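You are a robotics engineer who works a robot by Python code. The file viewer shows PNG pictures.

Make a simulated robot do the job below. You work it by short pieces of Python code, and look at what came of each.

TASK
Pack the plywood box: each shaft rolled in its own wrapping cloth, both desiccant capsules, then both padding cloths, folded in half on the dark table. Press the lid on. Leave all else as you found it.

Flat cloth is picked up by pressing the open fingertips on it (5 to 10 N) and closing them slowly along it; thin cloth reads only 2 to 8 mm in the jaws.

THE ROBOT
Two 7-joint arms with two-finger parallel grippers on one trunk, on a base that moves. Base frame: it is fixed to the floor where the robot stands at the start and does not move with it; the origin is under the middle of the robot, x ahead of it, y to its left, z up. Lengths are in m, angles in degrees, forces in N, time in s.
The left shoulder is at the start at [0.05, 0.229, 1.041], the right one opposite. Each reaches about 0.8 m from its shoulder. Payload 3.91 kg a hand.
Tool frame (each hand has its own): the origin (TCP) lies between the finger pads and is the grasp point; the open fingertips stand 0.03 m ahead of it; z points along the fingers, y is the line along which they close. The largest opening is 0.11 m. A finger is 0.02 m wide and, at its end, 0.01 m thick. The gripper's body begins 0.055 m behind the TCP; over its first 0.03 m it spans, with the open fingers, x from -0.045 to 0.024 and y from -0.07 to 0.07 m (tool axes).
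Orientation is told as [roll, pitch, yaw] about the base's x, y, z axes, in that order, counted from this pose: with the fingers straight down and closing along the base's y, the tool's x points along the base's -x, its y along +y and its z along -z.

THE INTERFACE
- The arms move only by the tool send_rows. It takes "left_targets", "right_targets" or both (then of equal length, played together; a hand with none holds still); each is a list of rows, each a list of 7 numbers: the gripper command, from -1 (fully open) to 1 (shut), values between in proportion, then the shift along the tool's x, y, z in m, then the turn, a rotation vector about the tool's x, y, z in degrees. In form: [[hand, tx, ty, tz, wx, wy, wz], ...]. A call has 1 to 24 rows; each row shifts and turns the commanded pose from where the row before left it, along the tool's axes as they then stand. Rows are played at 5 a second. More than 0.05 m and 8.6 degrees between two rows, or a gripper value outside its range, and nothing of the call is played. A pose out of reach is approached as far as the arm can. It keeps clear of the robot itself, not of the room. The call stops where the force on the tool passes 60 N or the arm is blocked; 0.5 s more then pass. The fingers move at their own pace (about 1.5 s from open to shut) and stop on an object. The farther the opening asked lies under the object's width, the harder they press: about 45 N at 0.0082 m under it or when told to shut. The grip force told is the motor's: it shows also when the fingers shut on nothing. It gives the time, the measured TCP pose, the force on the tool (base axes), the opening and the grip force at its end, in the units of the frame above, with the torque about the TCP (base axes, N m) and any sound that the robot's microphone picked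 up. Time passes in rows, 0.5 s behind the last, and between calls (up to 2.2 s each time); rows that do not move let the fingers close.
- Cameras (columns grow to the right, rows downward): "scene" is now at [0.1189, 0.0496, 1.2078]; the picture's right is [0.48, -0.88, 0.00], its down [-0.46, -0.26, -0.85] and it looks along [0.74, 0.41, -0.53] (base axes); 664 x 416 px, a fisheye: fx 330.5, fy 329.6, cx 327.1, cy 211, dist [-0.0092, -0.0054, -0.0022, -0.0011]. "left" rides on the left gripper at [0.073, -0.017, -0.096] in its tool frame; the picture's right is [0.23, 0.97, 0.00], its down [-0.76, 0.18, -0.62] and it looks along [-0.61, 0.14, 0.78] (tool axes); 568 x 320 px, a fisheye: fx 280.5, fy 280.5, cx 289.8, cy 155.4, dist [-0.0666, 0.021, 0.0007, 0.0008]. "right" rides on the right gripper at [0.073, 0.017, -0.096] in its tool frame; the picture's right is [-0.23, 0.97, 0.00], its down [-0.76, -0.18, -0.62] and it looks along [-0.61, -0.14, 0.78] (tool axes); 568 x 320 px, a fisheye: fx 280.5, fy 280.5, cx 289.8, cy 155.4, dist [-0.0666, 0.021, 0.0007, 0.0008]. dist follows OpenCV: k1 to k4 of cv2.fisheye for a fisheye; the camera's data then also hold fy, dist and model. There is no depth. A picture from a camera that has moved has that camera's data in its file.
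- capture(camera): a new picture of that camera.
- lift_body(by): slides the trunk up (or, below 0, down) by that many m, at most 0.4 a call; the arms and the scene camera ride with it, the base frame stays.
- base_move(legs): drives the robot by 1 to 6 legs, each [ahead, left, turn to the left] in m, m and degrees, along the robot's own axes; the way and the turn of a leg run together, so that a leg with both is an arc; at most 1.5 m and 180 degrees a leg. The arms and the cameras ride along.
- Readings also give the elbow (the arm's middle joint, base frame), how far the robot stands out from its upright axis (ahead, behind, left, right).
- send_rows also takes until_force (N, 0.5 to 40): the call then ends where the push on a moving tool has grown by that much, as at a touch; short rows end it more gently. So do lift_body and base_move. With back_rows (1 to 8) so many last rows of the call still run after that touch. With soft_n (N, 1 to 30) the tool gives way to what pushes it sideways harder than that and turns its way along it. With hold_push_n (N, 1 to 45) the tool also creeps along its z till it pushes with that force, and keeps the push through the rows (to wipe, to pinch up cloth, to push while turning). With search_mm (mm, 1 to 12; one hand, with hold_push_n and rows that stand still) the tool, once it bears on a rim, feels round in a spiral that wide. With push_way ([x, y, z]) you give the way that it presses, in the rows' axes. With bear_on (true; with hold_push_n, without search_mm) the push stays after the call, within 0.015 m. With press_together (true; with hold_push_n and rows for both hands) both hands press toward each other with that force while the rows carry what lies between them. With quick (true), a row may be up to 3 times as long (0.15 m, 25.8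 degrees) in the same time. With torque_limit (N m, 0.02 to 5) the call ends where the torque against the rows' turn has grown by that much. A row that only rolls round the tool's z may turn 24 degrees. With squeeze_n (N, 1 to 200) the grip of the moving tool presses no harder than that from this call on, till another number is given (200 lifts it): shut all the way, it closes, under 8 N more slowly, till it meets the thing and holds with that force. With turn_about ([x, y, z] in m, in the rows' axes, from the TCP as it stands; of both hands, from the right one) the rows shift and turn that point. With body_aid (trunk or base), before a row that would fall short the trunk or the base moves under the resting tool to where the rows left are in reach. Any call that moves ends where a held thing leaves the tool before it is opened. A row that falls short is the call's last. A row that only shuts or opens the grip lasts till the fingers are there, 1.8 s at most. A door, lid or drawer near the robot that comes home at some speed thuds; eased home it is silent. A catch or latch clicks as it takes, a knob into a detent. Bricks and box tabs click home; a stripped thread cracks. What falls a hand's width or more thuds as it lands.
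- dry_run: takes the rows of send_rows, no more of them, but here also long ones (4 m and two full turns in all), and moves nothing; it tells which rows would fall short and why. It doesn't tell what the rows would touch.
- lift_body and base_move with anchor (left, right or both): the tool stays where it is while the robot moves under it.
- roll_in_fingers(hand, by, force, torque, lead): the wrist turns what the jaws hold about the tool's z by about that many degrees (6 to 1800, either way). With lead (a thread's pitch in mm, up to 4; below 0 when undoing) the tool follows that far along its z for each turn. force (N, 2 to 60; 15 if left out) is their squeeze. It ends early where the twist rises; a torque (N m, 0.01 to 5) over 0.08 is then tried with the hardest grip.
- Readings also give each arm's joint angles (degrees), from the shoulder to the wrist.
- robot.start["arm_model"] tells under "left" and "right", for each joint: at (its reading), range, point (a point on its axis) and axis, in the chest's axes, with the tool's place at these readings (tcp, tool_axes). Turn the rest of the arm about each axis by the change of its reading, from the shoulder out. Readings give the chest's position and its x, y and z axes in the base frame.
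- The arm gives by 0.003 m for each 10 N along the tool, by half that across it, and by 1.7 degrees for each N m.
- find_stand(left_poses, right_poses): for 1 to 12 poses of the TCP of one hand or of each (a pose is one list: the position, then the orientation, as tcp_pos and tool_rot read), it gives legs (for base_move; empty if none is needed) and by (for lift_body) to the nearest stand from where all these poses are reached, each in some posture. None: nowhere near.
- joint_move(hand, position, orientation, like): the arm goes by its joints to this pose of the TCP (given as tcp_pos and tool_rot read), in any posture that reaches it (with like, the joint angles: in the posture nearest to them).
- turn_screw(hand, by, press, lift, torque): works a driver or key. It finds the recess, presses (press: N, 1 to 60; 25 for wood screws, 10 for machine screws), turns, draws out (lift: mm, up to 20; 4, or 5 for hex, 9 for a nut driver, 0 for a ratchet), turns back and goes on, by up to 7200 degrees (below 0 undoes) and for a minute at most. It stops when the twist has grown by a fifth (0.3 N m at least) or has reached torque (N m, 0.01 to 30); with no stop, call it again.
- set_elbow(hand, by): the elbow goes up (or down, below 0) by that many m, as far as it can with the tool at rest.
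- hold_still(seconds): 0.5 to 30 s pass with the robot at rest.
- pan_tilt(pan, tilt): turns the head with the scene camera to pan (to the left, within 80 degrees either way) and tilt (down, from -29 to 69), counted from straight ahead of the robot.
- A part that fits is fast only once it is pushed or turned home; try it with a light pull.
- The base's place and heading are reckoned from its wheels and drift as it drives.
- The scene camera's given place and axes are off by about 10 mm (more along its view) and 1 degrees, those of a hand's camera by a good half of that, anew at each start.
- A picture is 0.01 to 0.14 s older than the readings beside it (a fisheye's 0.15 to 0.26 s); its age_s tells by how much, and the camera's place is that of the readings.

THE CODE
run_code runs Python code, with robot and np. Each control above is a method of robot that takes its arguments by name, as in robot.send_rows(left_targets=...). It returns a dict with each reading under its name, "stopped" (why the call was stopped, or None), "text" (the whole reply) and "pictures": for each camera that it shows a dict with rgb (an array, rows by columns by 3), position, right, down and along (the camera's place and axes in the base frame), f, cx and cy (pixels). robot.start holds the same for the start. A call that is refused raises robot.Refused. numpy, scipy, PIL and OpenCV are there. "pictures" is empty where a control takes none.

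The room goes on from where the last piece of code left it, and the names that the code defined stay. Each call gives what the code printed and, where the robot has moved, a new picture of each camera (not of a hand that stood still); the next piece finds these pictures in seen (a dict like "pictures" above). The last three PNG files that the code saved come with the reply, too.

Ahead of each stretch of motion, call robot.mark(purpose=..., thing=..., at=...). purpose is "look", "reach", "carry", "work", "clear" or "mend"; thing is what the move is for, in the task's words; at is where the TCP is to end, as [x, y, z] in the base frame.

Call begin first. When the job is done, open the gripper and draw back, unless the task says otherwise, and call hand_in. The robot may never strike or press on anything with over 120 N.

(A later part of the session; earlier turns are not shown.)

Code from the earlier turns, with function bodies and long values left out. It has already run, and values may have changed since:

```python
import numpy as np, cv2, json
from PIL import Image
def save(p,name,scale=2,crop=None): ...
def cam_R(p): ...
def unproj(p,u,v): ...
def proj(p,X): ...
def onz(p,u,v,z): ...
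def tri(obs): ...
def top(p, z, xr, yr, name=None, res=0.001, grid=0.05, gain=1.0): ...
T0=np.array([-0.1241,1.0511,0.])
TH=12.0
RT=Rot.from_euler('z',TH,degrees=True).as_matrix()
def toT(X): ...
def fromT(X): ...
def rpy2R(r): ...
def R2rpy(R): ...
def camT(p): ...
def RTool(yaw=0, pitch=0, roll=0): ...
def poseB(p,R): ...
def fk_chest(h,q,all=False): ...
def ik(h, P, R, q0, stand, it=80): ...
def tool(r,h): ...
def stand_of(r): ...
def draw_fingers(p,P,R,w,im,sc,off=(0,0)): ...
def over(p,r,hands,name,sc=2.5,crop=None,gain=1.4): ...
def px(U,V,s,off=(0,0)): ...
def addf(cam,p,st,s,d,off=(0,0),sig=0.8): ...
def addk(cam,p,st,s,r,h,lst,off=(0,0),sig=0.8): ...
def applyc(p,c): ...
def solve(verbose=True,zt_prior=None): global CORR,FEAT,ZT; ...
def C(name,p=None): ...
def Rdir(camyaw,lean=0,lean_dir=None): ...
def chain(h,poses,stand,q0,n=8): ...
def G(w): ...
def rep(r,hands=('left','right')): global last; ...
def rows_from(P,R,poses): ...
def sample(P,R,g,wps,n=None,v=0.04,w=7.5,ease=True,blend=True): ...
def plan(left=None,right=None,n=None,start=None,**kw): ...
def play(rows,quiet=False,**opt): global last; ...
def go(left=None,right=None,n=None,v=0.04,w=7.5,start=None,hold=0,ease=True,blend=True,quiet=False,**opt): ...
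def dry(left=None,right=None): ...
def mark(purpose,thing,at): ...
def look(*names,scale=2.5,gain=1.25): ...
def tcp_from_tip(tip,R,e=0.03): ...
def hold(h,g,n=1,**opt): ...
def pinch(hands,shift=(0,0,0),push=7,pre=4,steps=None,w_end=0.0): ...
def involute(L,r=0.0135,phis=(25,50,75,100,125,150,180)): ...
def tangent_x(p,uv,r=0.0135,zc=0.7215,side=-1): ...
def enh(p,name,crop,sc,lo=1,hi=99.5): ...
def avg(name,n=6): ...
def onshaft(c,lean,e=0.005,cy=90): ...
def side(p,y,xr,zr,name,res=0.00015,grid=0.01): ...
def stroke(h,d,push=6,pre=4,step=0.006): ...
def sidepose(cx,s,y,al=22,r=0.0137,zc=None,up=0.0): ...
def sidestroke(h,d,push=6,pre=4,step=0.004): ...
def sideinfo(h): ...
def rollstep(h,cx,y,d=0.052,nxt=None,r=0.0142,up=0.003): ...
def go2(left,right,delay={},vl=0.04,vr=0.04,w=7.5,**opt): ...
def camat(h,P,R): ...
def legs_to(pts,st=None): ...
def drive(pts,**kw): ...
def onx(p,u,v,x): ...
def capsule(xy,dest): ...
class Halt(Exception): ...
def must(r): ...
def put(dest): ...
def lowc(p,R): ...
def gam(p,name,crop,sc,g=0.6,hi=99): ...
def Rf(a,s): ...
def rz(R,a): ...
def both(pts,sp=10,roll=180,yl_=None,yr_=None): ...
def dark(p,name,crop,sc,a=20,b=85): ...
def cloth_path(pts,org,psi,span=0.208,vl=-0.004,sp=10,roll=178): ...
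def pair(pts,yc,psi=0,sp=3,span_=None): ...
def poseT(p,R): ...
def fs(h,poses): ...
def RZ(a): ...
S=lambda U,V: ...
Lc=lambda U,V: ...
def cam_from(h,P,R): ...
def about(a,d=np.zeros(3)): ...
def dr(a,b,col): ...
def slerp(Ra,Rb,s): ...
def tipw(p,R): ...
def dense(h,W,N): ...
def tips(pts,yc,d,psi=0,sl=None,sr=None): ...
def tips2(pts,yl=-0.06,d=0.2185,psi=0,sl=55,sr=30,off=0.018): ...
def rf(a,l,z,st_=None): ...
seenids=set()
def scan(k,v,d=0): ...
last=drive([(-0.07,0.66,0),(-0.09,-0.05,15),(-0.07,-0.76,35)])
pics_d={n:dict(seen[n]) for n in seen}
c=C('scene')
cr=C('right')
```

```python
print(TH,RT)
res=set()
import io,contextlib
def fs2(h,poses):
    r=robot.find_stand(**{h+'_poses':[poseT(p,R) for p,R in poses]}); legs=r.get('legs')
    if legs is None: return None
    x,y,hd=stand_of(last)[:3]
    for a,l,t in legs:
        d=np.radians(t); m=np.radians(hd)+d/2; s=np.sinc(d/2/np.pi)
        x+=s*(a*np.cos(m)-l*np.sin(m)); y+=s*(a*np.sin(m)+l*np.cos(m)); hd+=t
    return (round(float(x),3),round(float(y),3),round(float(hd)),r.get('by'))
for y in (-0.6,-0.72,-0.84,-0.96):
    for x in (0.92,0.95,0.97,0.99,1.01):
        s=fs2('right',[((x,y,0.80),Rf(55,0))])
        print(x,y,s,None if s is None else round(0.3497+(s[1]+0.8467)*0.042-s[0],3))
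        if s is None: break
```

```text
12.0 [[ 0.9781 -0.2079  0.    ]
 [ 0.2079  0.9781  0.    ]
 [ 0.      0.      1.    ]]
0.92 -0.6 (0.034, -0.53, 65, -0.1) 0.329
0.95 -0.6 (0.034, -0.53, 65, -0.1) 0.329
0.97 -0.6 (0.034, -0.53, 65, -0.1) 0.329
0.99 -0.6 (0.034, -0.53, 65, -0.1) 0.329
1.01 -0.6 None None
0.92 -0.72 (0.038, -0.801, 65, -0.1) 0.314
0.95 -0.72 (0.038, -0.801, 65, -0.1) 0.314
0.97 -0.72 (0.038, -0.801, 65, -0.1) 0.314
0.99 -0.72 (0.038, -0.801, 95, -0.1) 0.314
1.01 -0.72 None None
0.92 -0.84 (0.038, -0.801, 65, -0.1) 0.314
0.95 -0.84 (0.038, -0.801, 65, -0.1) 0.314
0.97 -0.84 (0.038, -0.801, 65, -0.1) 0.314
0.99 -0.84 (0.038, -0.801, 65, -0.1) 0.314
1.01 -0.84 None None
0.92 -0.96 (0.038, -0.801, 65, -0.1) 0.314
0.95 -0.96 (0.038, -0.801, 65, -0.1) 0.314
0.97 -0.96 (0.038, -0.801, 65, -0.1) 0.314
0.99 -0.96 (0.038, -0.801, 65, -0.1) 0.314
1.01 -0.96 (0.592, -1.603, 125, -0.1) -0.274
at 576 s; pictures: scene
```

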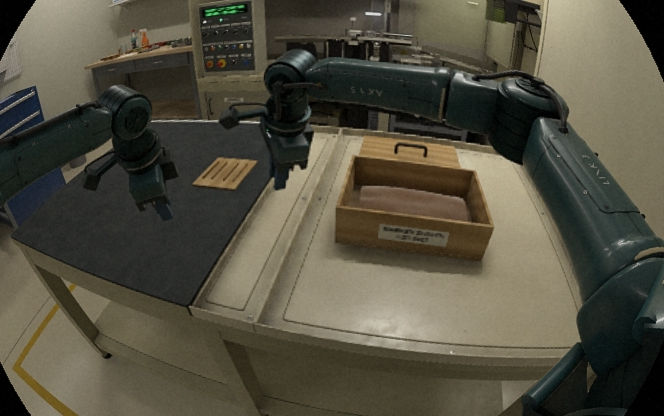

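```python
def realign(dth,p_old,p_new):
    global TH,RT,T0
    Pb=fromT(np.r_[p_old,0]); TH=TH+dth; RT=RZ(TH); T0=Pb-RT@np.r_[p_new,0]
realign(-2.8,(0.745,-0.847),(0.7675,-0.833))
c=C('scene',pics_d['scene']); cr=C('right',pics_d['right'])
for U,V in [(806,492),(1187,544),(1141,409),(848,373)]: print('rim',onz(c,*px(U,V,2.4),0.778))
for U,V in [(950,368),(1021,376),(874,326),(1092,351)]: print('lid',onz(c,*px(U,V,2.4),0.70))
for U,V in [(610,776),(800,812),(1000,840),(1200,853)]: print('edge',onz(c,*px(U,V,2.4),0.703))
for u,v in [(59,110),(57,160),(63,215)]: print('edge R',onz(cr,u,v,0.703))
print(stand_of(last))
S3=(0.062,-0.825,78,0.92)
def Rtop(a): return Rdir(0,a)
def tcp_of_tip(x,z,a,y=-0.833,d=0.03): return np.array([x-d*np.sin(np.radians(a)),y,z+d*np.cos(np.radians(a))])
P0=rf(0.615,-0.17,0.90-0.117,S3); Rs0=RZ(78-stand_of(last)[2])@tool(last,'right')[1]
print(P0)
chain('right',[(P0,Rs0),((0.60,-0.55,0.87),Rdir(70,30,20)),((0.84,-0.80,0.89),Rdir(15,45,0)),((0.98,-0.833,0.82),Rtop(45)),(tcp_of_tip(1.045,0.70,43),Rtop(43)),(tcp_of_tip(0.985,0.70,25),Rtop(25)),((0.99,-0.833,0.79),Rdir(45,40,0)),((1.0,-0.833,0.77),Rf(45,0)),(tcp_of_tip(1.037,0.728,45,d=0.012),Rf(45,0)),(tcp_of_tip(1.037,0.83,45,d=0.012),Rf(45,0)),(tcp_of_tip(0.7675,0.83,45,d=0.012),Rf(45,0))],S3,last['right_joint angles'])
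```

```text
rim [ 0.6466 -0.6608  0.778 ]
rim [ 0.6411 -1.0062  0.778 ]
rim [ 0.8923 -1.0034  0.778 ]
rim [ 0.89   -0.6621  0.778 ]
lid [ 1.0986 -0.7796  0.7   ]
lid [ 1.1012 -0.8811  0.7   ]
lid [ 1.2215 -0.6573  0.7   ]
lid [ 1.2278 -1.001   0.7   ]
edge [ 0.3701 -0.5723  0.703 ]
edge [ 0.3727 -0.712   0.703 ]
edge [ 0.3727 -0.852   0.703 ]
edge [ 0.3738 -1.0032  0.703 ]
edge R [ 0.3701 -0.6709  0.703 ]
edge R [ 0.3672 -0.7391  0.703 ]
edge R [ 0.3679 -0.8328  0.703 ]
(np.float64(-0.046061368126915025), np.float64(-0.8071981255680595), 37.400000000000006, np.float64(1.0372999999999999))
[ 0.3562 -0.2588  0.783 ]
[ 0.6  -0.55  0.87] [ 117.   86.  -95.  119. -109.  107.   34.] err 0.000/0.000 elbow [ 0.61 -0.85  0.94]
[ 0.84 -0.8   0.89] [  74.  126.  -66.  100. -116.   73.   43.] err 0.000/0.000 elbow [ 0.52 -1.03  0.97]
[ 0.98  -0.833  0.82 ] [  61.  110.  -72.   59. -103.   48.   39.] err 0.000/0.000 elbow [ 0.57 -0.96  0.97]
[ 1.025 -0.833  0.722] [ 54.  91. -82.  28. -78.  36.  20.] err 0.000/0.000 elbow [ 0.6  -0.88  0.91]
[ 0.972 -0.833  0.727] [ 52.  95. -71.  33. -79.  59.  18.] err 0.000/0.000 elbow [ 0.6  -0.89  0.93]
[ 0.99  -0.833  0.79 ] [ 45. 106. -68.  49. -87.  46. -14.] err 0.000/0.000 elbow [ 0.58 -0.93  0.97]
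[ 1.    -0.833  0.77 ] [ 40. 105. -72.  50. -87.  35. -53.] err 0.000/0.000 elbow [ 0.59 -0.92  0.97]
[ 1.029 -0.833  0.736] [ 39.  93. -67.  30. -80.  35. -68.] err 0.000/0.000 elbow [ 0.6  -0.88  0.92]
[ 1.029 -0.833  0.838] [  35.   96.  -34.   29. -101.   51.  -72.] err 0.000/0.000 elbow [ 0.6  -0.89  0.95]
[ 0.759 -0.833  0.838] [  67.  143.  -75.  122. -118.   61.  -17.] err 0.000/0.000 elbow [ 0.45 -1.07  1.02]
at 576 s; pictures: none, as the robot has not moved
```

```python
mark('reach','lid',(0.356,-0.259,0.80))
t0=last['clock']
last=drive([(0.058,-0.825,78)])
print(last['stopped'],last['clock']-t0)
look('right','scene')
```

```text
left P [ 0.1704 -0.2154  0.8998] z [ 0.13  0.32 -0.94] x [-0.97  0.25 -0.05] F [ 0.4  0.  -0.1] w 0.0194 gf 0.0 q [101, 9, -102, 62, 91, -72, -37] el [-0.11 -0.42  1.09]
right P [ 0.3722 -0.2653  0.8999] z [ 0.03  0.34 -0.94] x [-0.98  0.22  0.05] F [-0.3 -0.1  0.3] w 0.0197 gf 0.0 q [99, 33, -98, 76, -93, 73, -45] el [ 0.5  -0.6   1.08]
stand [ 0.059 -0.826 77.     1.037] [0.66, 0.3, 0.33, 0.45]
None 2.2999999999999545
at 579 s; pictures: scene, right, left, right.png, scene.png
```

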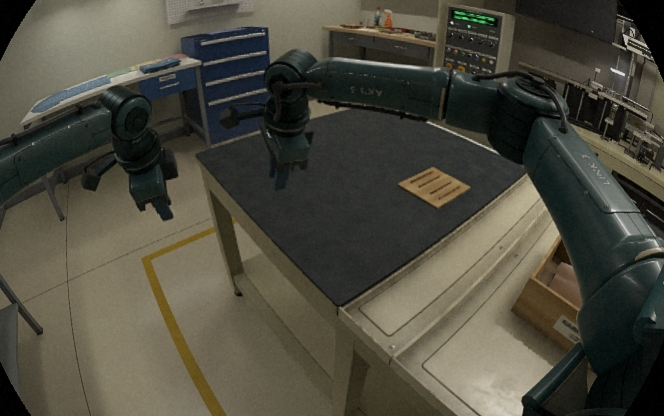

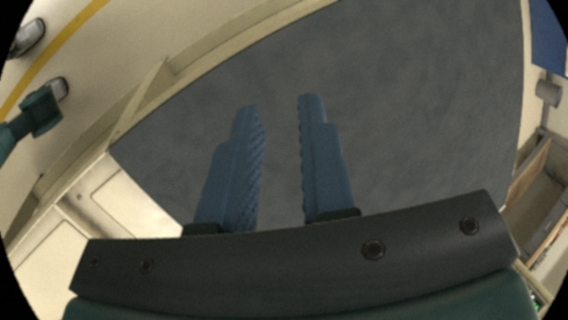

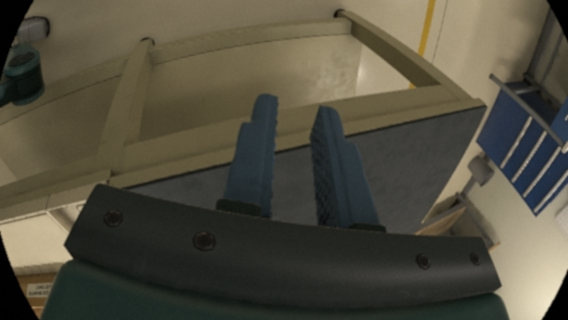

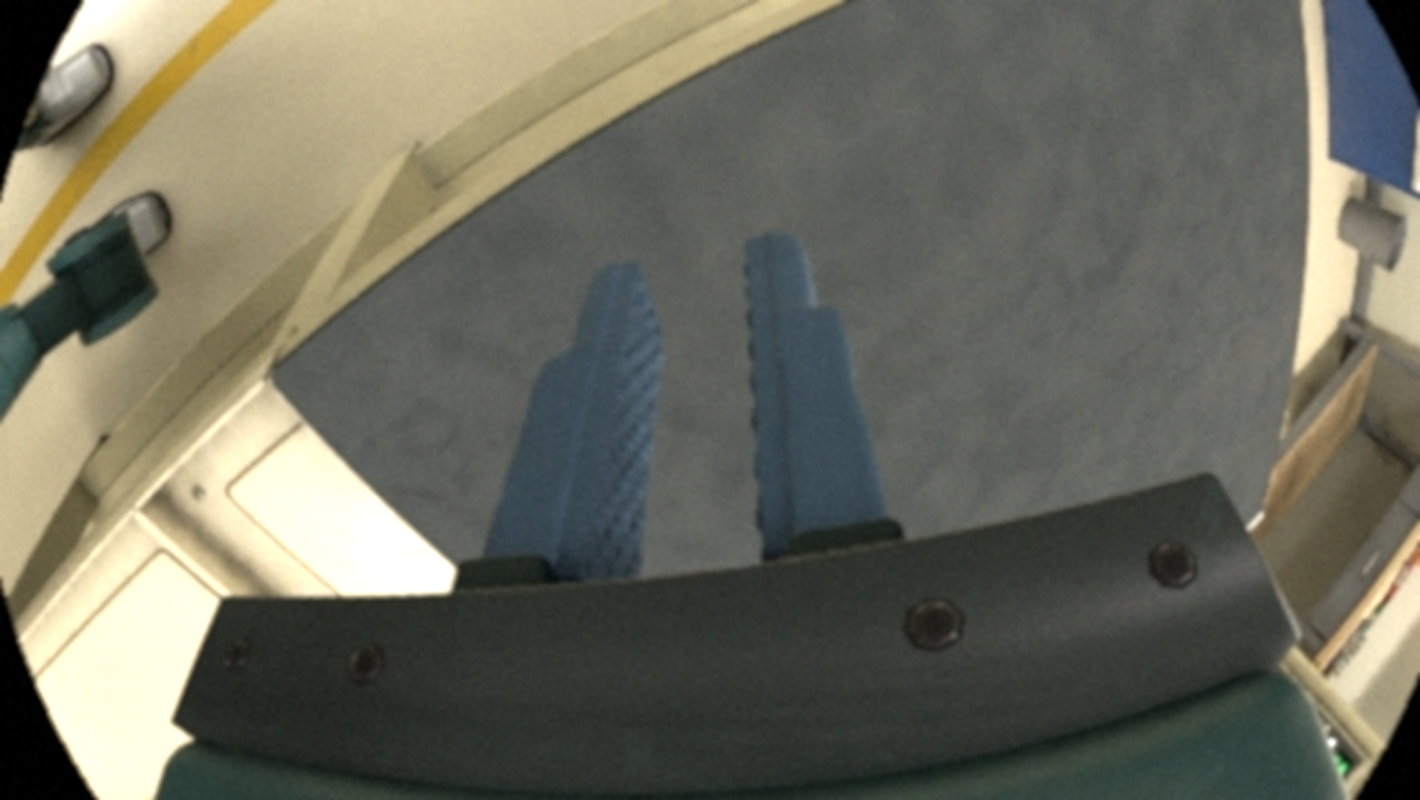

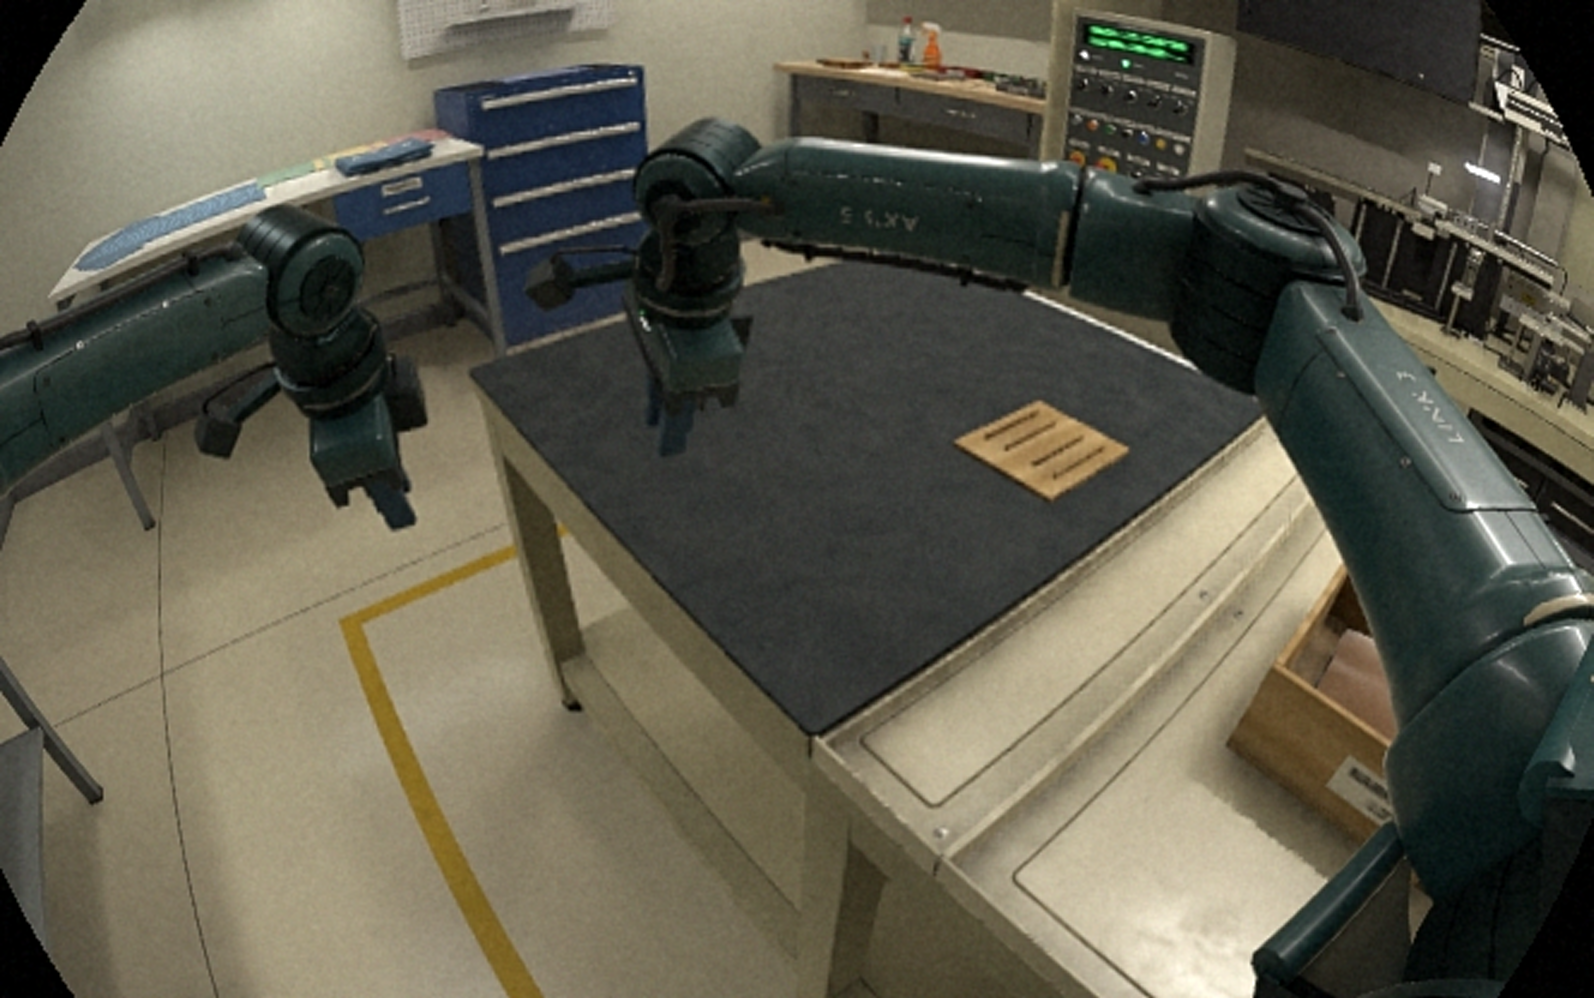

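```python
c=C('scene'); cr=C('right')
print(onz(c,*px(1276,661,2.4),0.778), [onz(c,*px(U,V,2.4),0.703) for U,V in [(812,737),(938,860)]], onz(cr,*px(135,510,2.5),0.703))
BOX=np.array([(0.644,-0.662,0.778),(0.644,-1.004,0.778),(0.891,-1.004,0.778),(0.891,-0.662,0.778)])
LID=np.array([(0.976,-0.659,0.70),(0.976,-1.002,0.70),(1.224,-1.002,0.70),(1.224,-0.659,0.70),(1.10,-0.83,0.735)])
for P,R in [((0.72,-0.68,0.95),Rdir(25,30)),((0.74,-0.74,0.96),Rdir(15,33)),((0.72,-0.72,0.97),Rdir(20,35)),((0.93,-0.833,0.93),Rtop(45)),((0.96,-0.833,0.93),Rtop(45))]:
    cc=cam_from('right',np.array(P),R); print(P,'box',proj(cc,BOX).round(0).tolist(),'lid',proj(cc,LID).round(0).tolist())
st=stand_of(last)
chain('right',[tool(last,'right'),((0.60,-0.48,0.93),Rdir(70,25,45)),((0.72,-0.72,0.96),Rdir(20,35)),((0.95,-0.833,0.93),Rtop(45))],st,last['right_joint angles'])
```

```text
[ 0.6431 -0.6684  0.778 ] [array([ 0.3691, -0.4379,  0.703 ]), array([ 0.3665, -0.5745,  0.703 ])] [ 0.3714 -0.5759  0.703 ]
(0.72, -0.68, 0.95) box [[269.0, 191.0], [507.0, 243.0], [552.0, 76.0], [323.0, -24.0]] lid [[332.0, -46.0], [524.0, 33.0], [518.0, -68.0], [356.0, -134.0], [452.0, -77.0]]
(0.74, -0.74, 0.96) box [[232.0, 212.0], [493.0, 227.0], [508.0, 42.0], [247.0, 3.0]] lid [[264.0, -24.0], [476.0, 6.0], [453.0, -94.0], [279.0, -116.0], [377.0, -85.0]]
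(0.72, -0.72, 0.97) box [[246.0, 197.0], [497.0, 233.0], [521.0, 58.0], [281.0, -4.0]] lid [[296.0, -26.0], [492.0, 23.0], [477.0, -73.0], [315.0, -112.0], [407.0, -72.0]]
(0.93, -0.833, 0.93) box [[215.0, 392.0], [471.0, 362.0], [474.0, 176.0], [165.0, 227.0]] lid [[185.0, 159.0], [432.0, 114.0], [381.0, -28.0], [180.0, 16.0], [285.0, 37.0]]
(0.96, -0.833, 0.93) box [[221.0, 405.0], [469.0, 377.0], [477.0, 204.0], [170.0, 252.0]] lid [[187.0, 180.0], [438.0, 136.0], [387.0, -16.0], [180.0, 29.0], [289.0, 57.0]]
[ 0.6  -0.48  0.93] [ 102.   80.  -91.  108. -106.   87.   34.] err 0.000/0.000 elbow [ 0.6  -0.83  1.05]
[ 0.72 -0.72  0.96] [  82.  123.  -70.  120. -108.   78.   56.] err 0.000/0.000 elbow [ 0.52 -1.04  1.07]
[ 0.95  -0.833  0.93 ] [  65.  113.  -76.   70. -109.   50.   47.] err 0.000/0.000 elbow [ 0.56 -0.99  1.08]
at 579 s; pictures: none, as the robot has not moved
```

```python
P1,R1=np.array((0.705,-0.75,0.975)),Rdir(8,31)
print(proj(cam_from('right',P1,R1),BOX).round(0).tolist())
W=[((0.59,-0.47,0.935),Rdir(65,24,45),G(0.03)),(P1,R1,G(0.03))]
t=dry(right=W)
if 'every row' in t:
    mark('reach','lid',(0.96,-0.833,0.83))
    last=go(right=W,v=0.045,w=8)
    avg('right',8); pic_r1=dict(seen['right']); st_r1=last
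    look('right','scene')
```

```text
[[233.0, 183.0], [494.0, 171.0], [479.0, -8.0], [225.0, -12.0]]
DRY: every row is in reach
right P [ 0.7045 -0.7509  0.9745] z [ 0.51  0.07 -0.86] x [0.85 0.12 0.51] F [ 0.2 -0.1  0. ] w 0.0295 gf 0.2 q [101, 121, -75, 121, -111, 100, 61] el [ 0.53 -1.03  1.02]
  > right joints allow a turn about the tool's z of: [120.0, -240.0]
at 583 s; pictures: scene, right, right.png, scene.png
```

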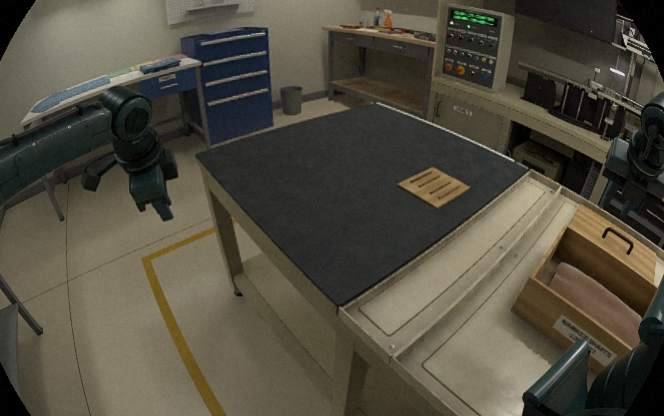

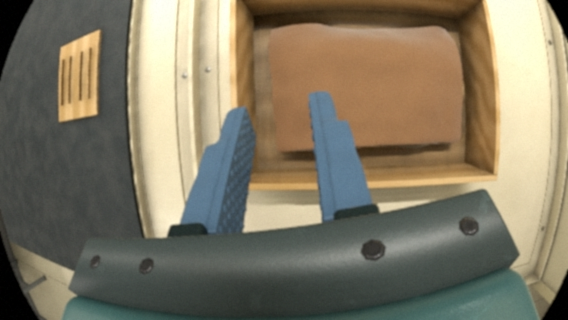

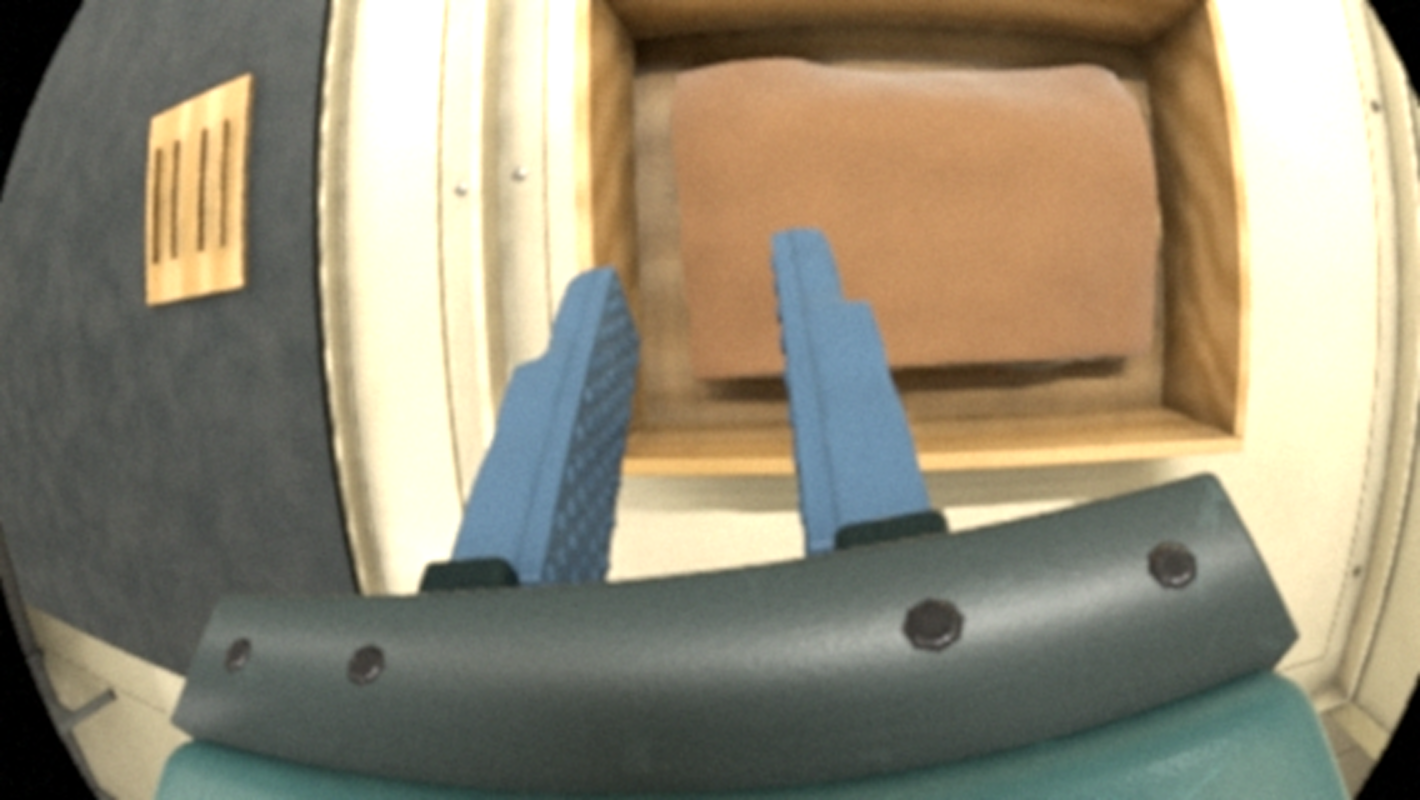

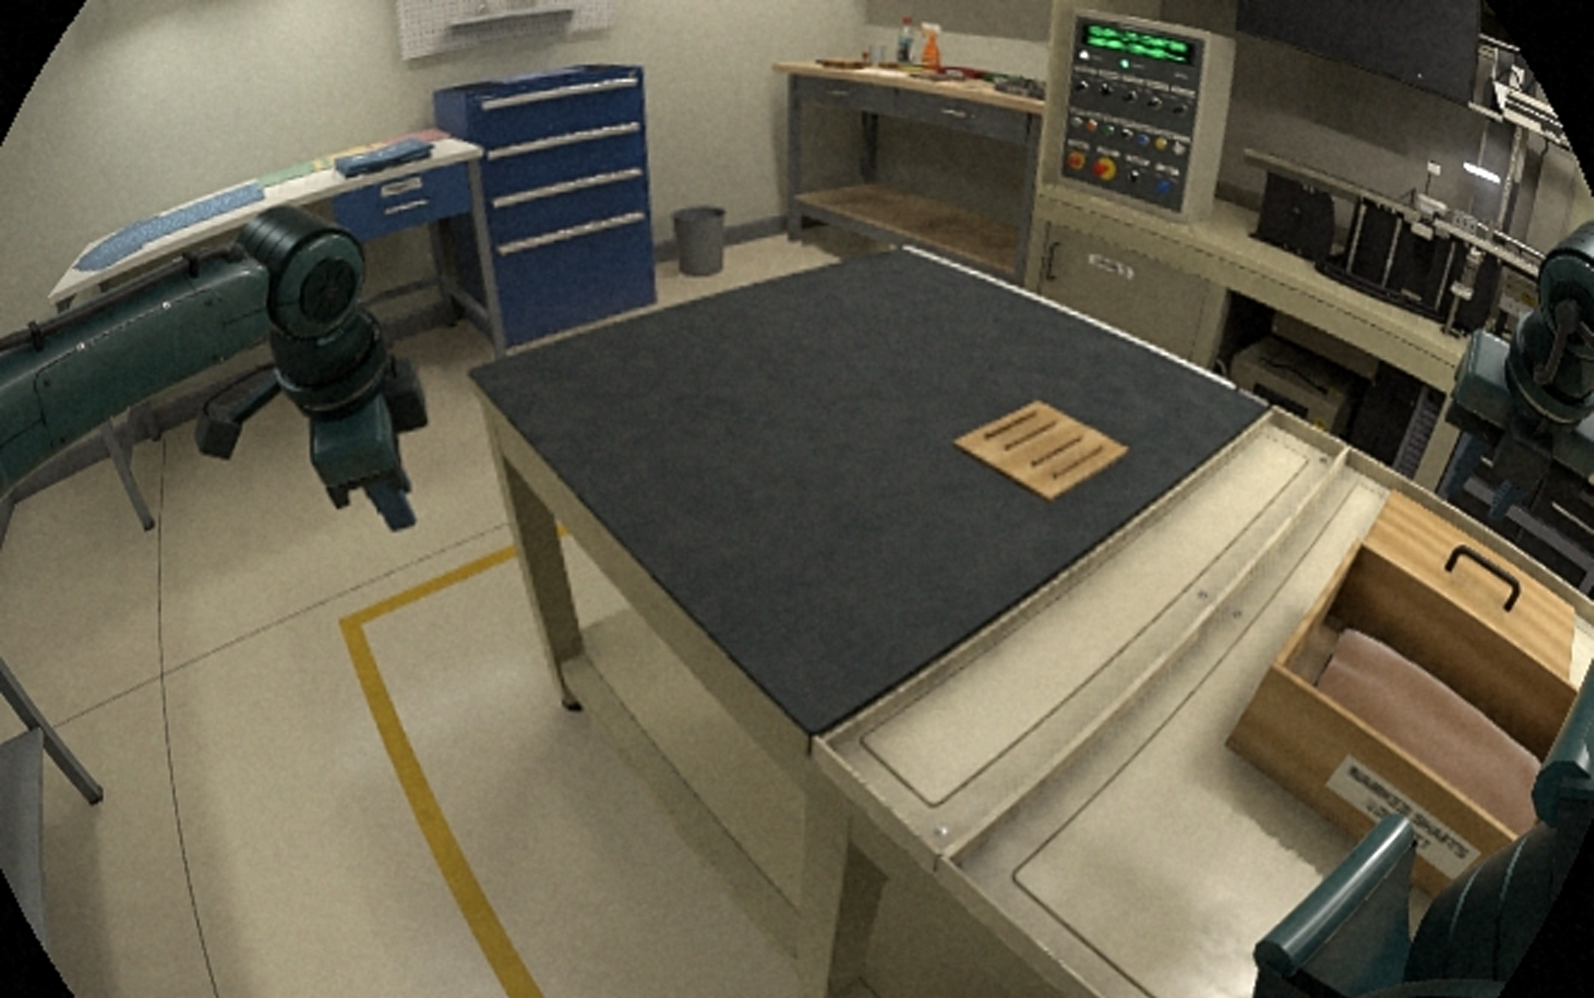

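```python
avg('scene',8); pic_s1=dict(seen['scene'])
W=[((0.84,-0.82,0.96),Rdir(2,40),None),((0.955,-0.835,0.935),Rtop(45),None)]
t=dry(right=W)
if 'every row' in t:
    last=go(right=W,v=0.04)
    avg('right',8); pic_r2=dict(seen['right']); st_r2=last
    last=rep(robot.lift_body(by=-0.11))
    avg('right',8); pic_r3=dict(seen['right']); st_r3=last
    print(stand_of(last),last['stands out'])
    Image.fromarray(cv2.resize(pic_r2['rgb'],None,fx=2.5,fy=2.5,interpolation=cv2.INTER_CUBIC)).save('r2.png')
    look('right','scene')
```

```text
DRY: every row is in reach
right P [ 0.9546 -0.8356  0.9349] z [ 0.71 -0.   -0.7 ] x [ 0.7  -0.    0.71] F [ 0.3  0.2 -0.6] w 0.0295 gf 0.0 q [98, 111, -86, 68, -124, 62, 39] el [ 0.56 -0.98  1.02]
  > right joints allow a turn about the tool's z of: [140.0, -220.0]
left P [ 0.1709 -0.2153  0.7904] z [ 0.12  0.32 -0.94] x [-0.97  0.25 -0.04] F [ 0.2 -0.1 -0.2] w 0.0194 gf 0.1 q [101, 9, -102, 62, 91, -72, -37] el [-0.11 -0.42  0.98]
right P [ 0.9543 -0.8351  0.8254] z [ 0.71 -0.   -0.7 ] x [ 0.7  -0.    0.71] F [ 0.   0.  -0.5] w 0.0295 gf 0.0 q [102, 111, -88, 68, -125, 63, 38] el [ 0.56 -0.98  0.91]
(np.float64(0.05910897508257314), np.float64(-0.8258528544376642), 77.0, np.float64(0.9276999999999999)) [0.66, 0.3, 0.33, 0.91]
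at 587 s; pictures: scene, right, left, r2.png, right.png, scene.png
```

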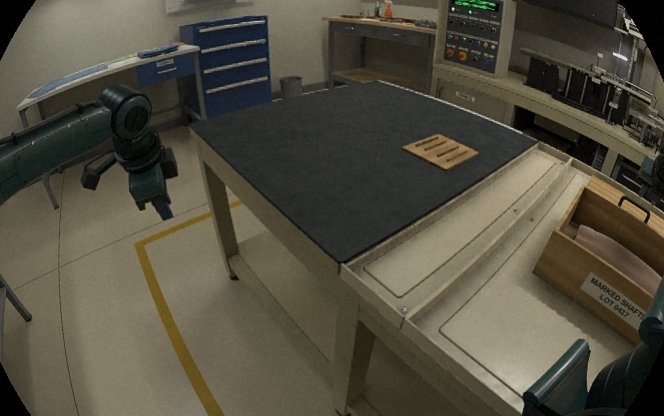

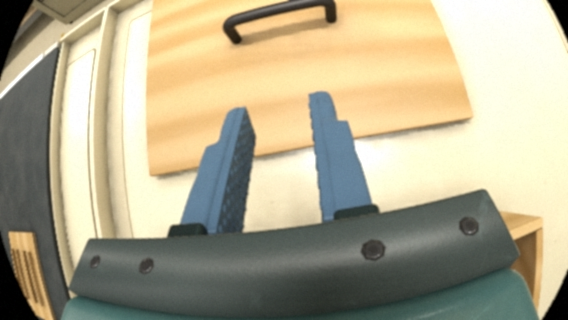

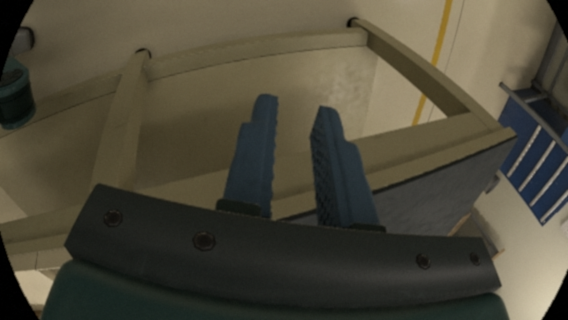

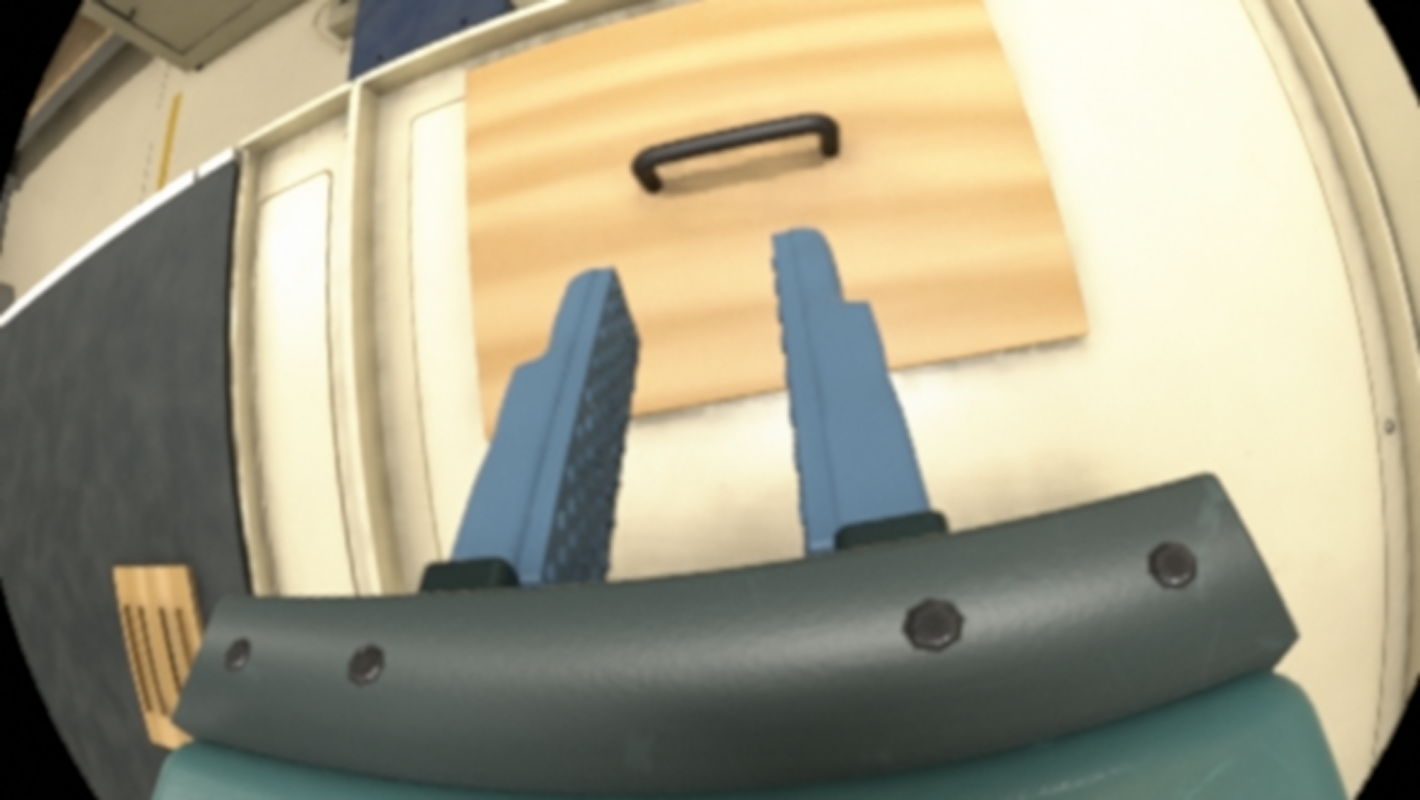

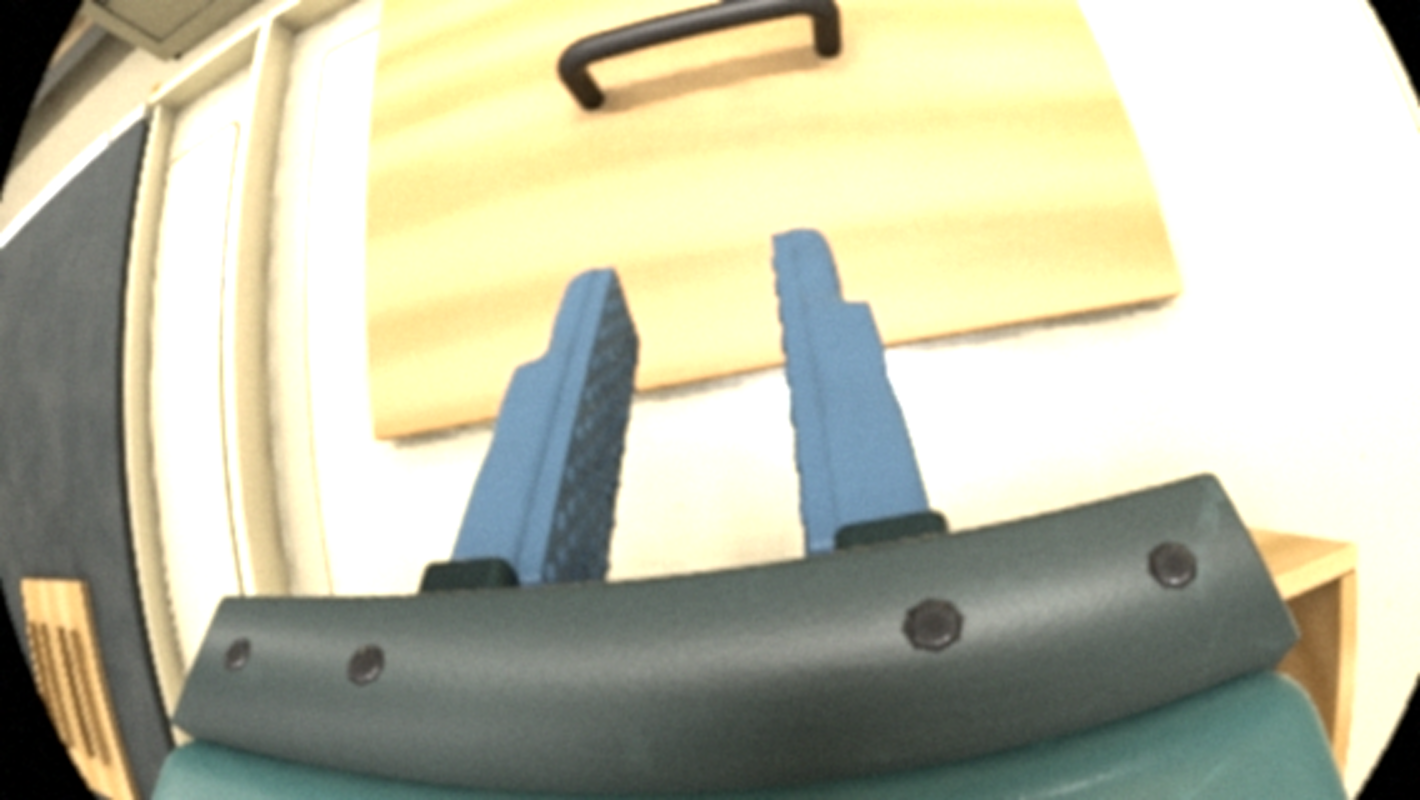

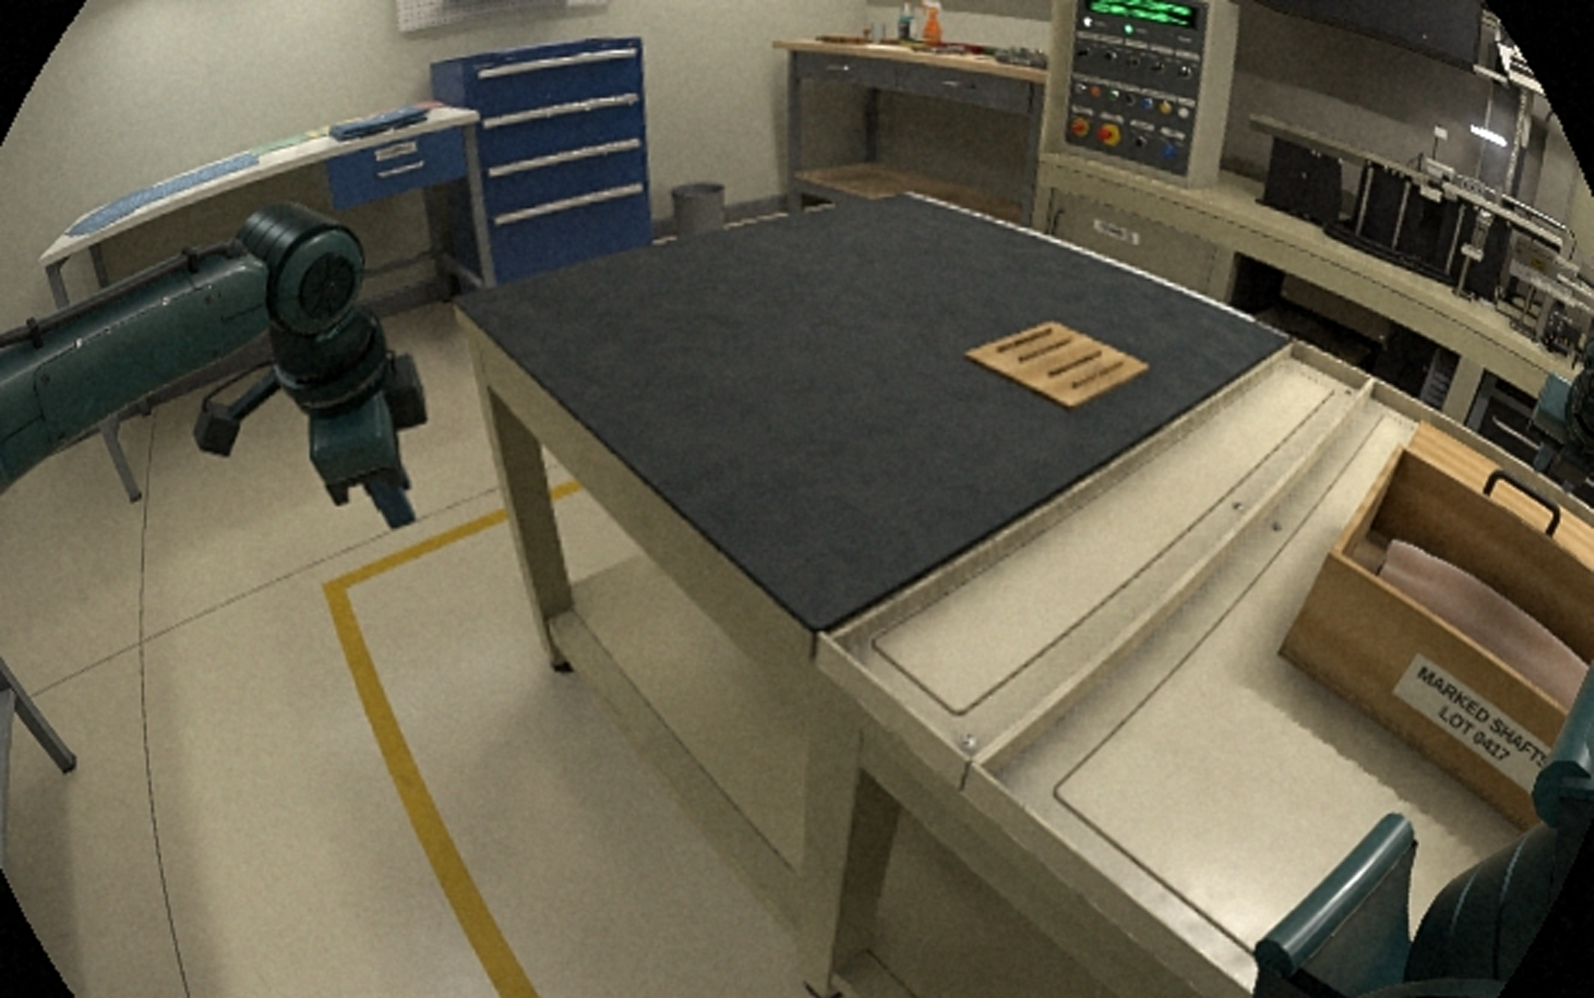

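```python
avg('scene',8); pic_s2=dict(seen['scene'])
r1,r2,r3=C('right',pic_r1),C('right',pic_r2),C('right',pic_r3); s1,s2=C('scene',pic_s1),C('scene',pic_s2)
T=lambda *o: print(*tri([(c_,*px(U,V,s)) for c_,U,V,s in o]))
print('lid near right');T((r2,1086,331,2.5),(r3,1181,289,2.5))
print('foot L');T((r2,653,183,2.5),(r3,593,100,2.5))
print('foot R');T((r2,830,149,2.5),(r3,828,47,2.5))
print('bend L');T((r2,645,162,2.5),(r3,573,62,2.5))
print('bend L + scene');T((r2,645,162,2.5),(r3,573,62,2.5),(s1,1461,550,2.4),(s2,1496,475,2.4))
print('foot L + scene');T((r2,653,183,2.5),(r3,593,100,2.5),(s1,1449,568,2.4),(s2,1487,493,2.4))
print('lid far left');T((r2,466,70,2.5),(s1,1393,491,2.4),(s2,1421,420,2.4))
for z in (0.695,0.70,0.705):
    print(z,onz(r3,*px(375,437,2.5),z),onz(r3,*px(1181,289,2.5),z),onz(r2,*px(466,70,2.5),z))
print('box far right',onz(r3,*px(1356,544,2.5),0.778),'near right',onz(r1,*px(1242,449,2.5),0.778))
print('box near left, far left');T((s1,1275,661,2.4),(s2,1331,548,2.4));T((s1,1360,541,2.4),(s2,1399,443,2.4))
top(r1,0.778,(0.6,0.92),(-1.05,-0.62),'a.png',res=0.0004,grid=0.02)
top(r2,0.70,(0.9,1.27),(-1.05,-0.62),'b.png',res=0.0004,grid=0.02)
top(r3,0.70,(0.85,1.2),(-1.05,-0.62),'c.png',res=0.0004,grid=0.02,gain=0.9)
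```

```text
lid near right
[ 0.9745 -1.0039  0.6989] [array([0.3, 0.8]), array([-0.4, -1.1])]
foot L
[ 1.1117 -0.7824  0.673 ] [array([-0.7,  0.3]), array([ 0.8, -0.4])]
foot R
[ 1.1076 -0.889   0.6797] [array([-0.1, -0.1]), array([0.1, 0.1])]
bend L
[ 1.1054 -0.7876  0.7158] [array([-0.9,  0.5]), array([ 1.2, -0.7])]
bend L + scene
[ 1.0988 -0.7903  0.7269] [array([-0.4,  1.1]), array([ 0.5, -1.8]), array([-0.3,  0.1]), array([ 0.2, -0. ])]
foot L + scene
[ 1.0972 -0.7883  0.6996] [array([0.1, 1.6]), array([-0.5, -2.3]), array([ 0.3, -0.2]), array([-0.3,  0.4])]
lid far left
[ 1.2276 -0.668   0.6927] [array([-0.9,  0.1]), array([ 0.2, -0.4]), array([0.1, 0.8])]
0.695 [ 0.9749 -0.6694  0.695 ] [ 0.9739 -1.0065  0.695 ] [ 1.2252 -0.6709  0.695 ]
0.7 [ 0.9741 -0.6731  0.7   ] [ 0.9732 -1.0034  0.7   ] [ 1.2212 -0.6735  0.7   ]
0.705 [ 0.9734 -0.6769  0.705 ] [ 0.9725 -1.0003  0.705 ] [ 1.2172 -0.6761  0.705 ]
box far right [ 0.8788 -1.01    0.778 ] near right [ 0.6304 -1.0122  0.778 ]
box near left, far left
[ 0.6299 -0.6684  0.7876] [array([-0.2,  0.2]), array([ 0.2, -0.2])]
[ 0.8497 -0.672   0.7951] [array([-0.6,  0. ]), array([ 0.7, -0. ])]
at 587 s; pictures: a.png, b.png, c.png
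```

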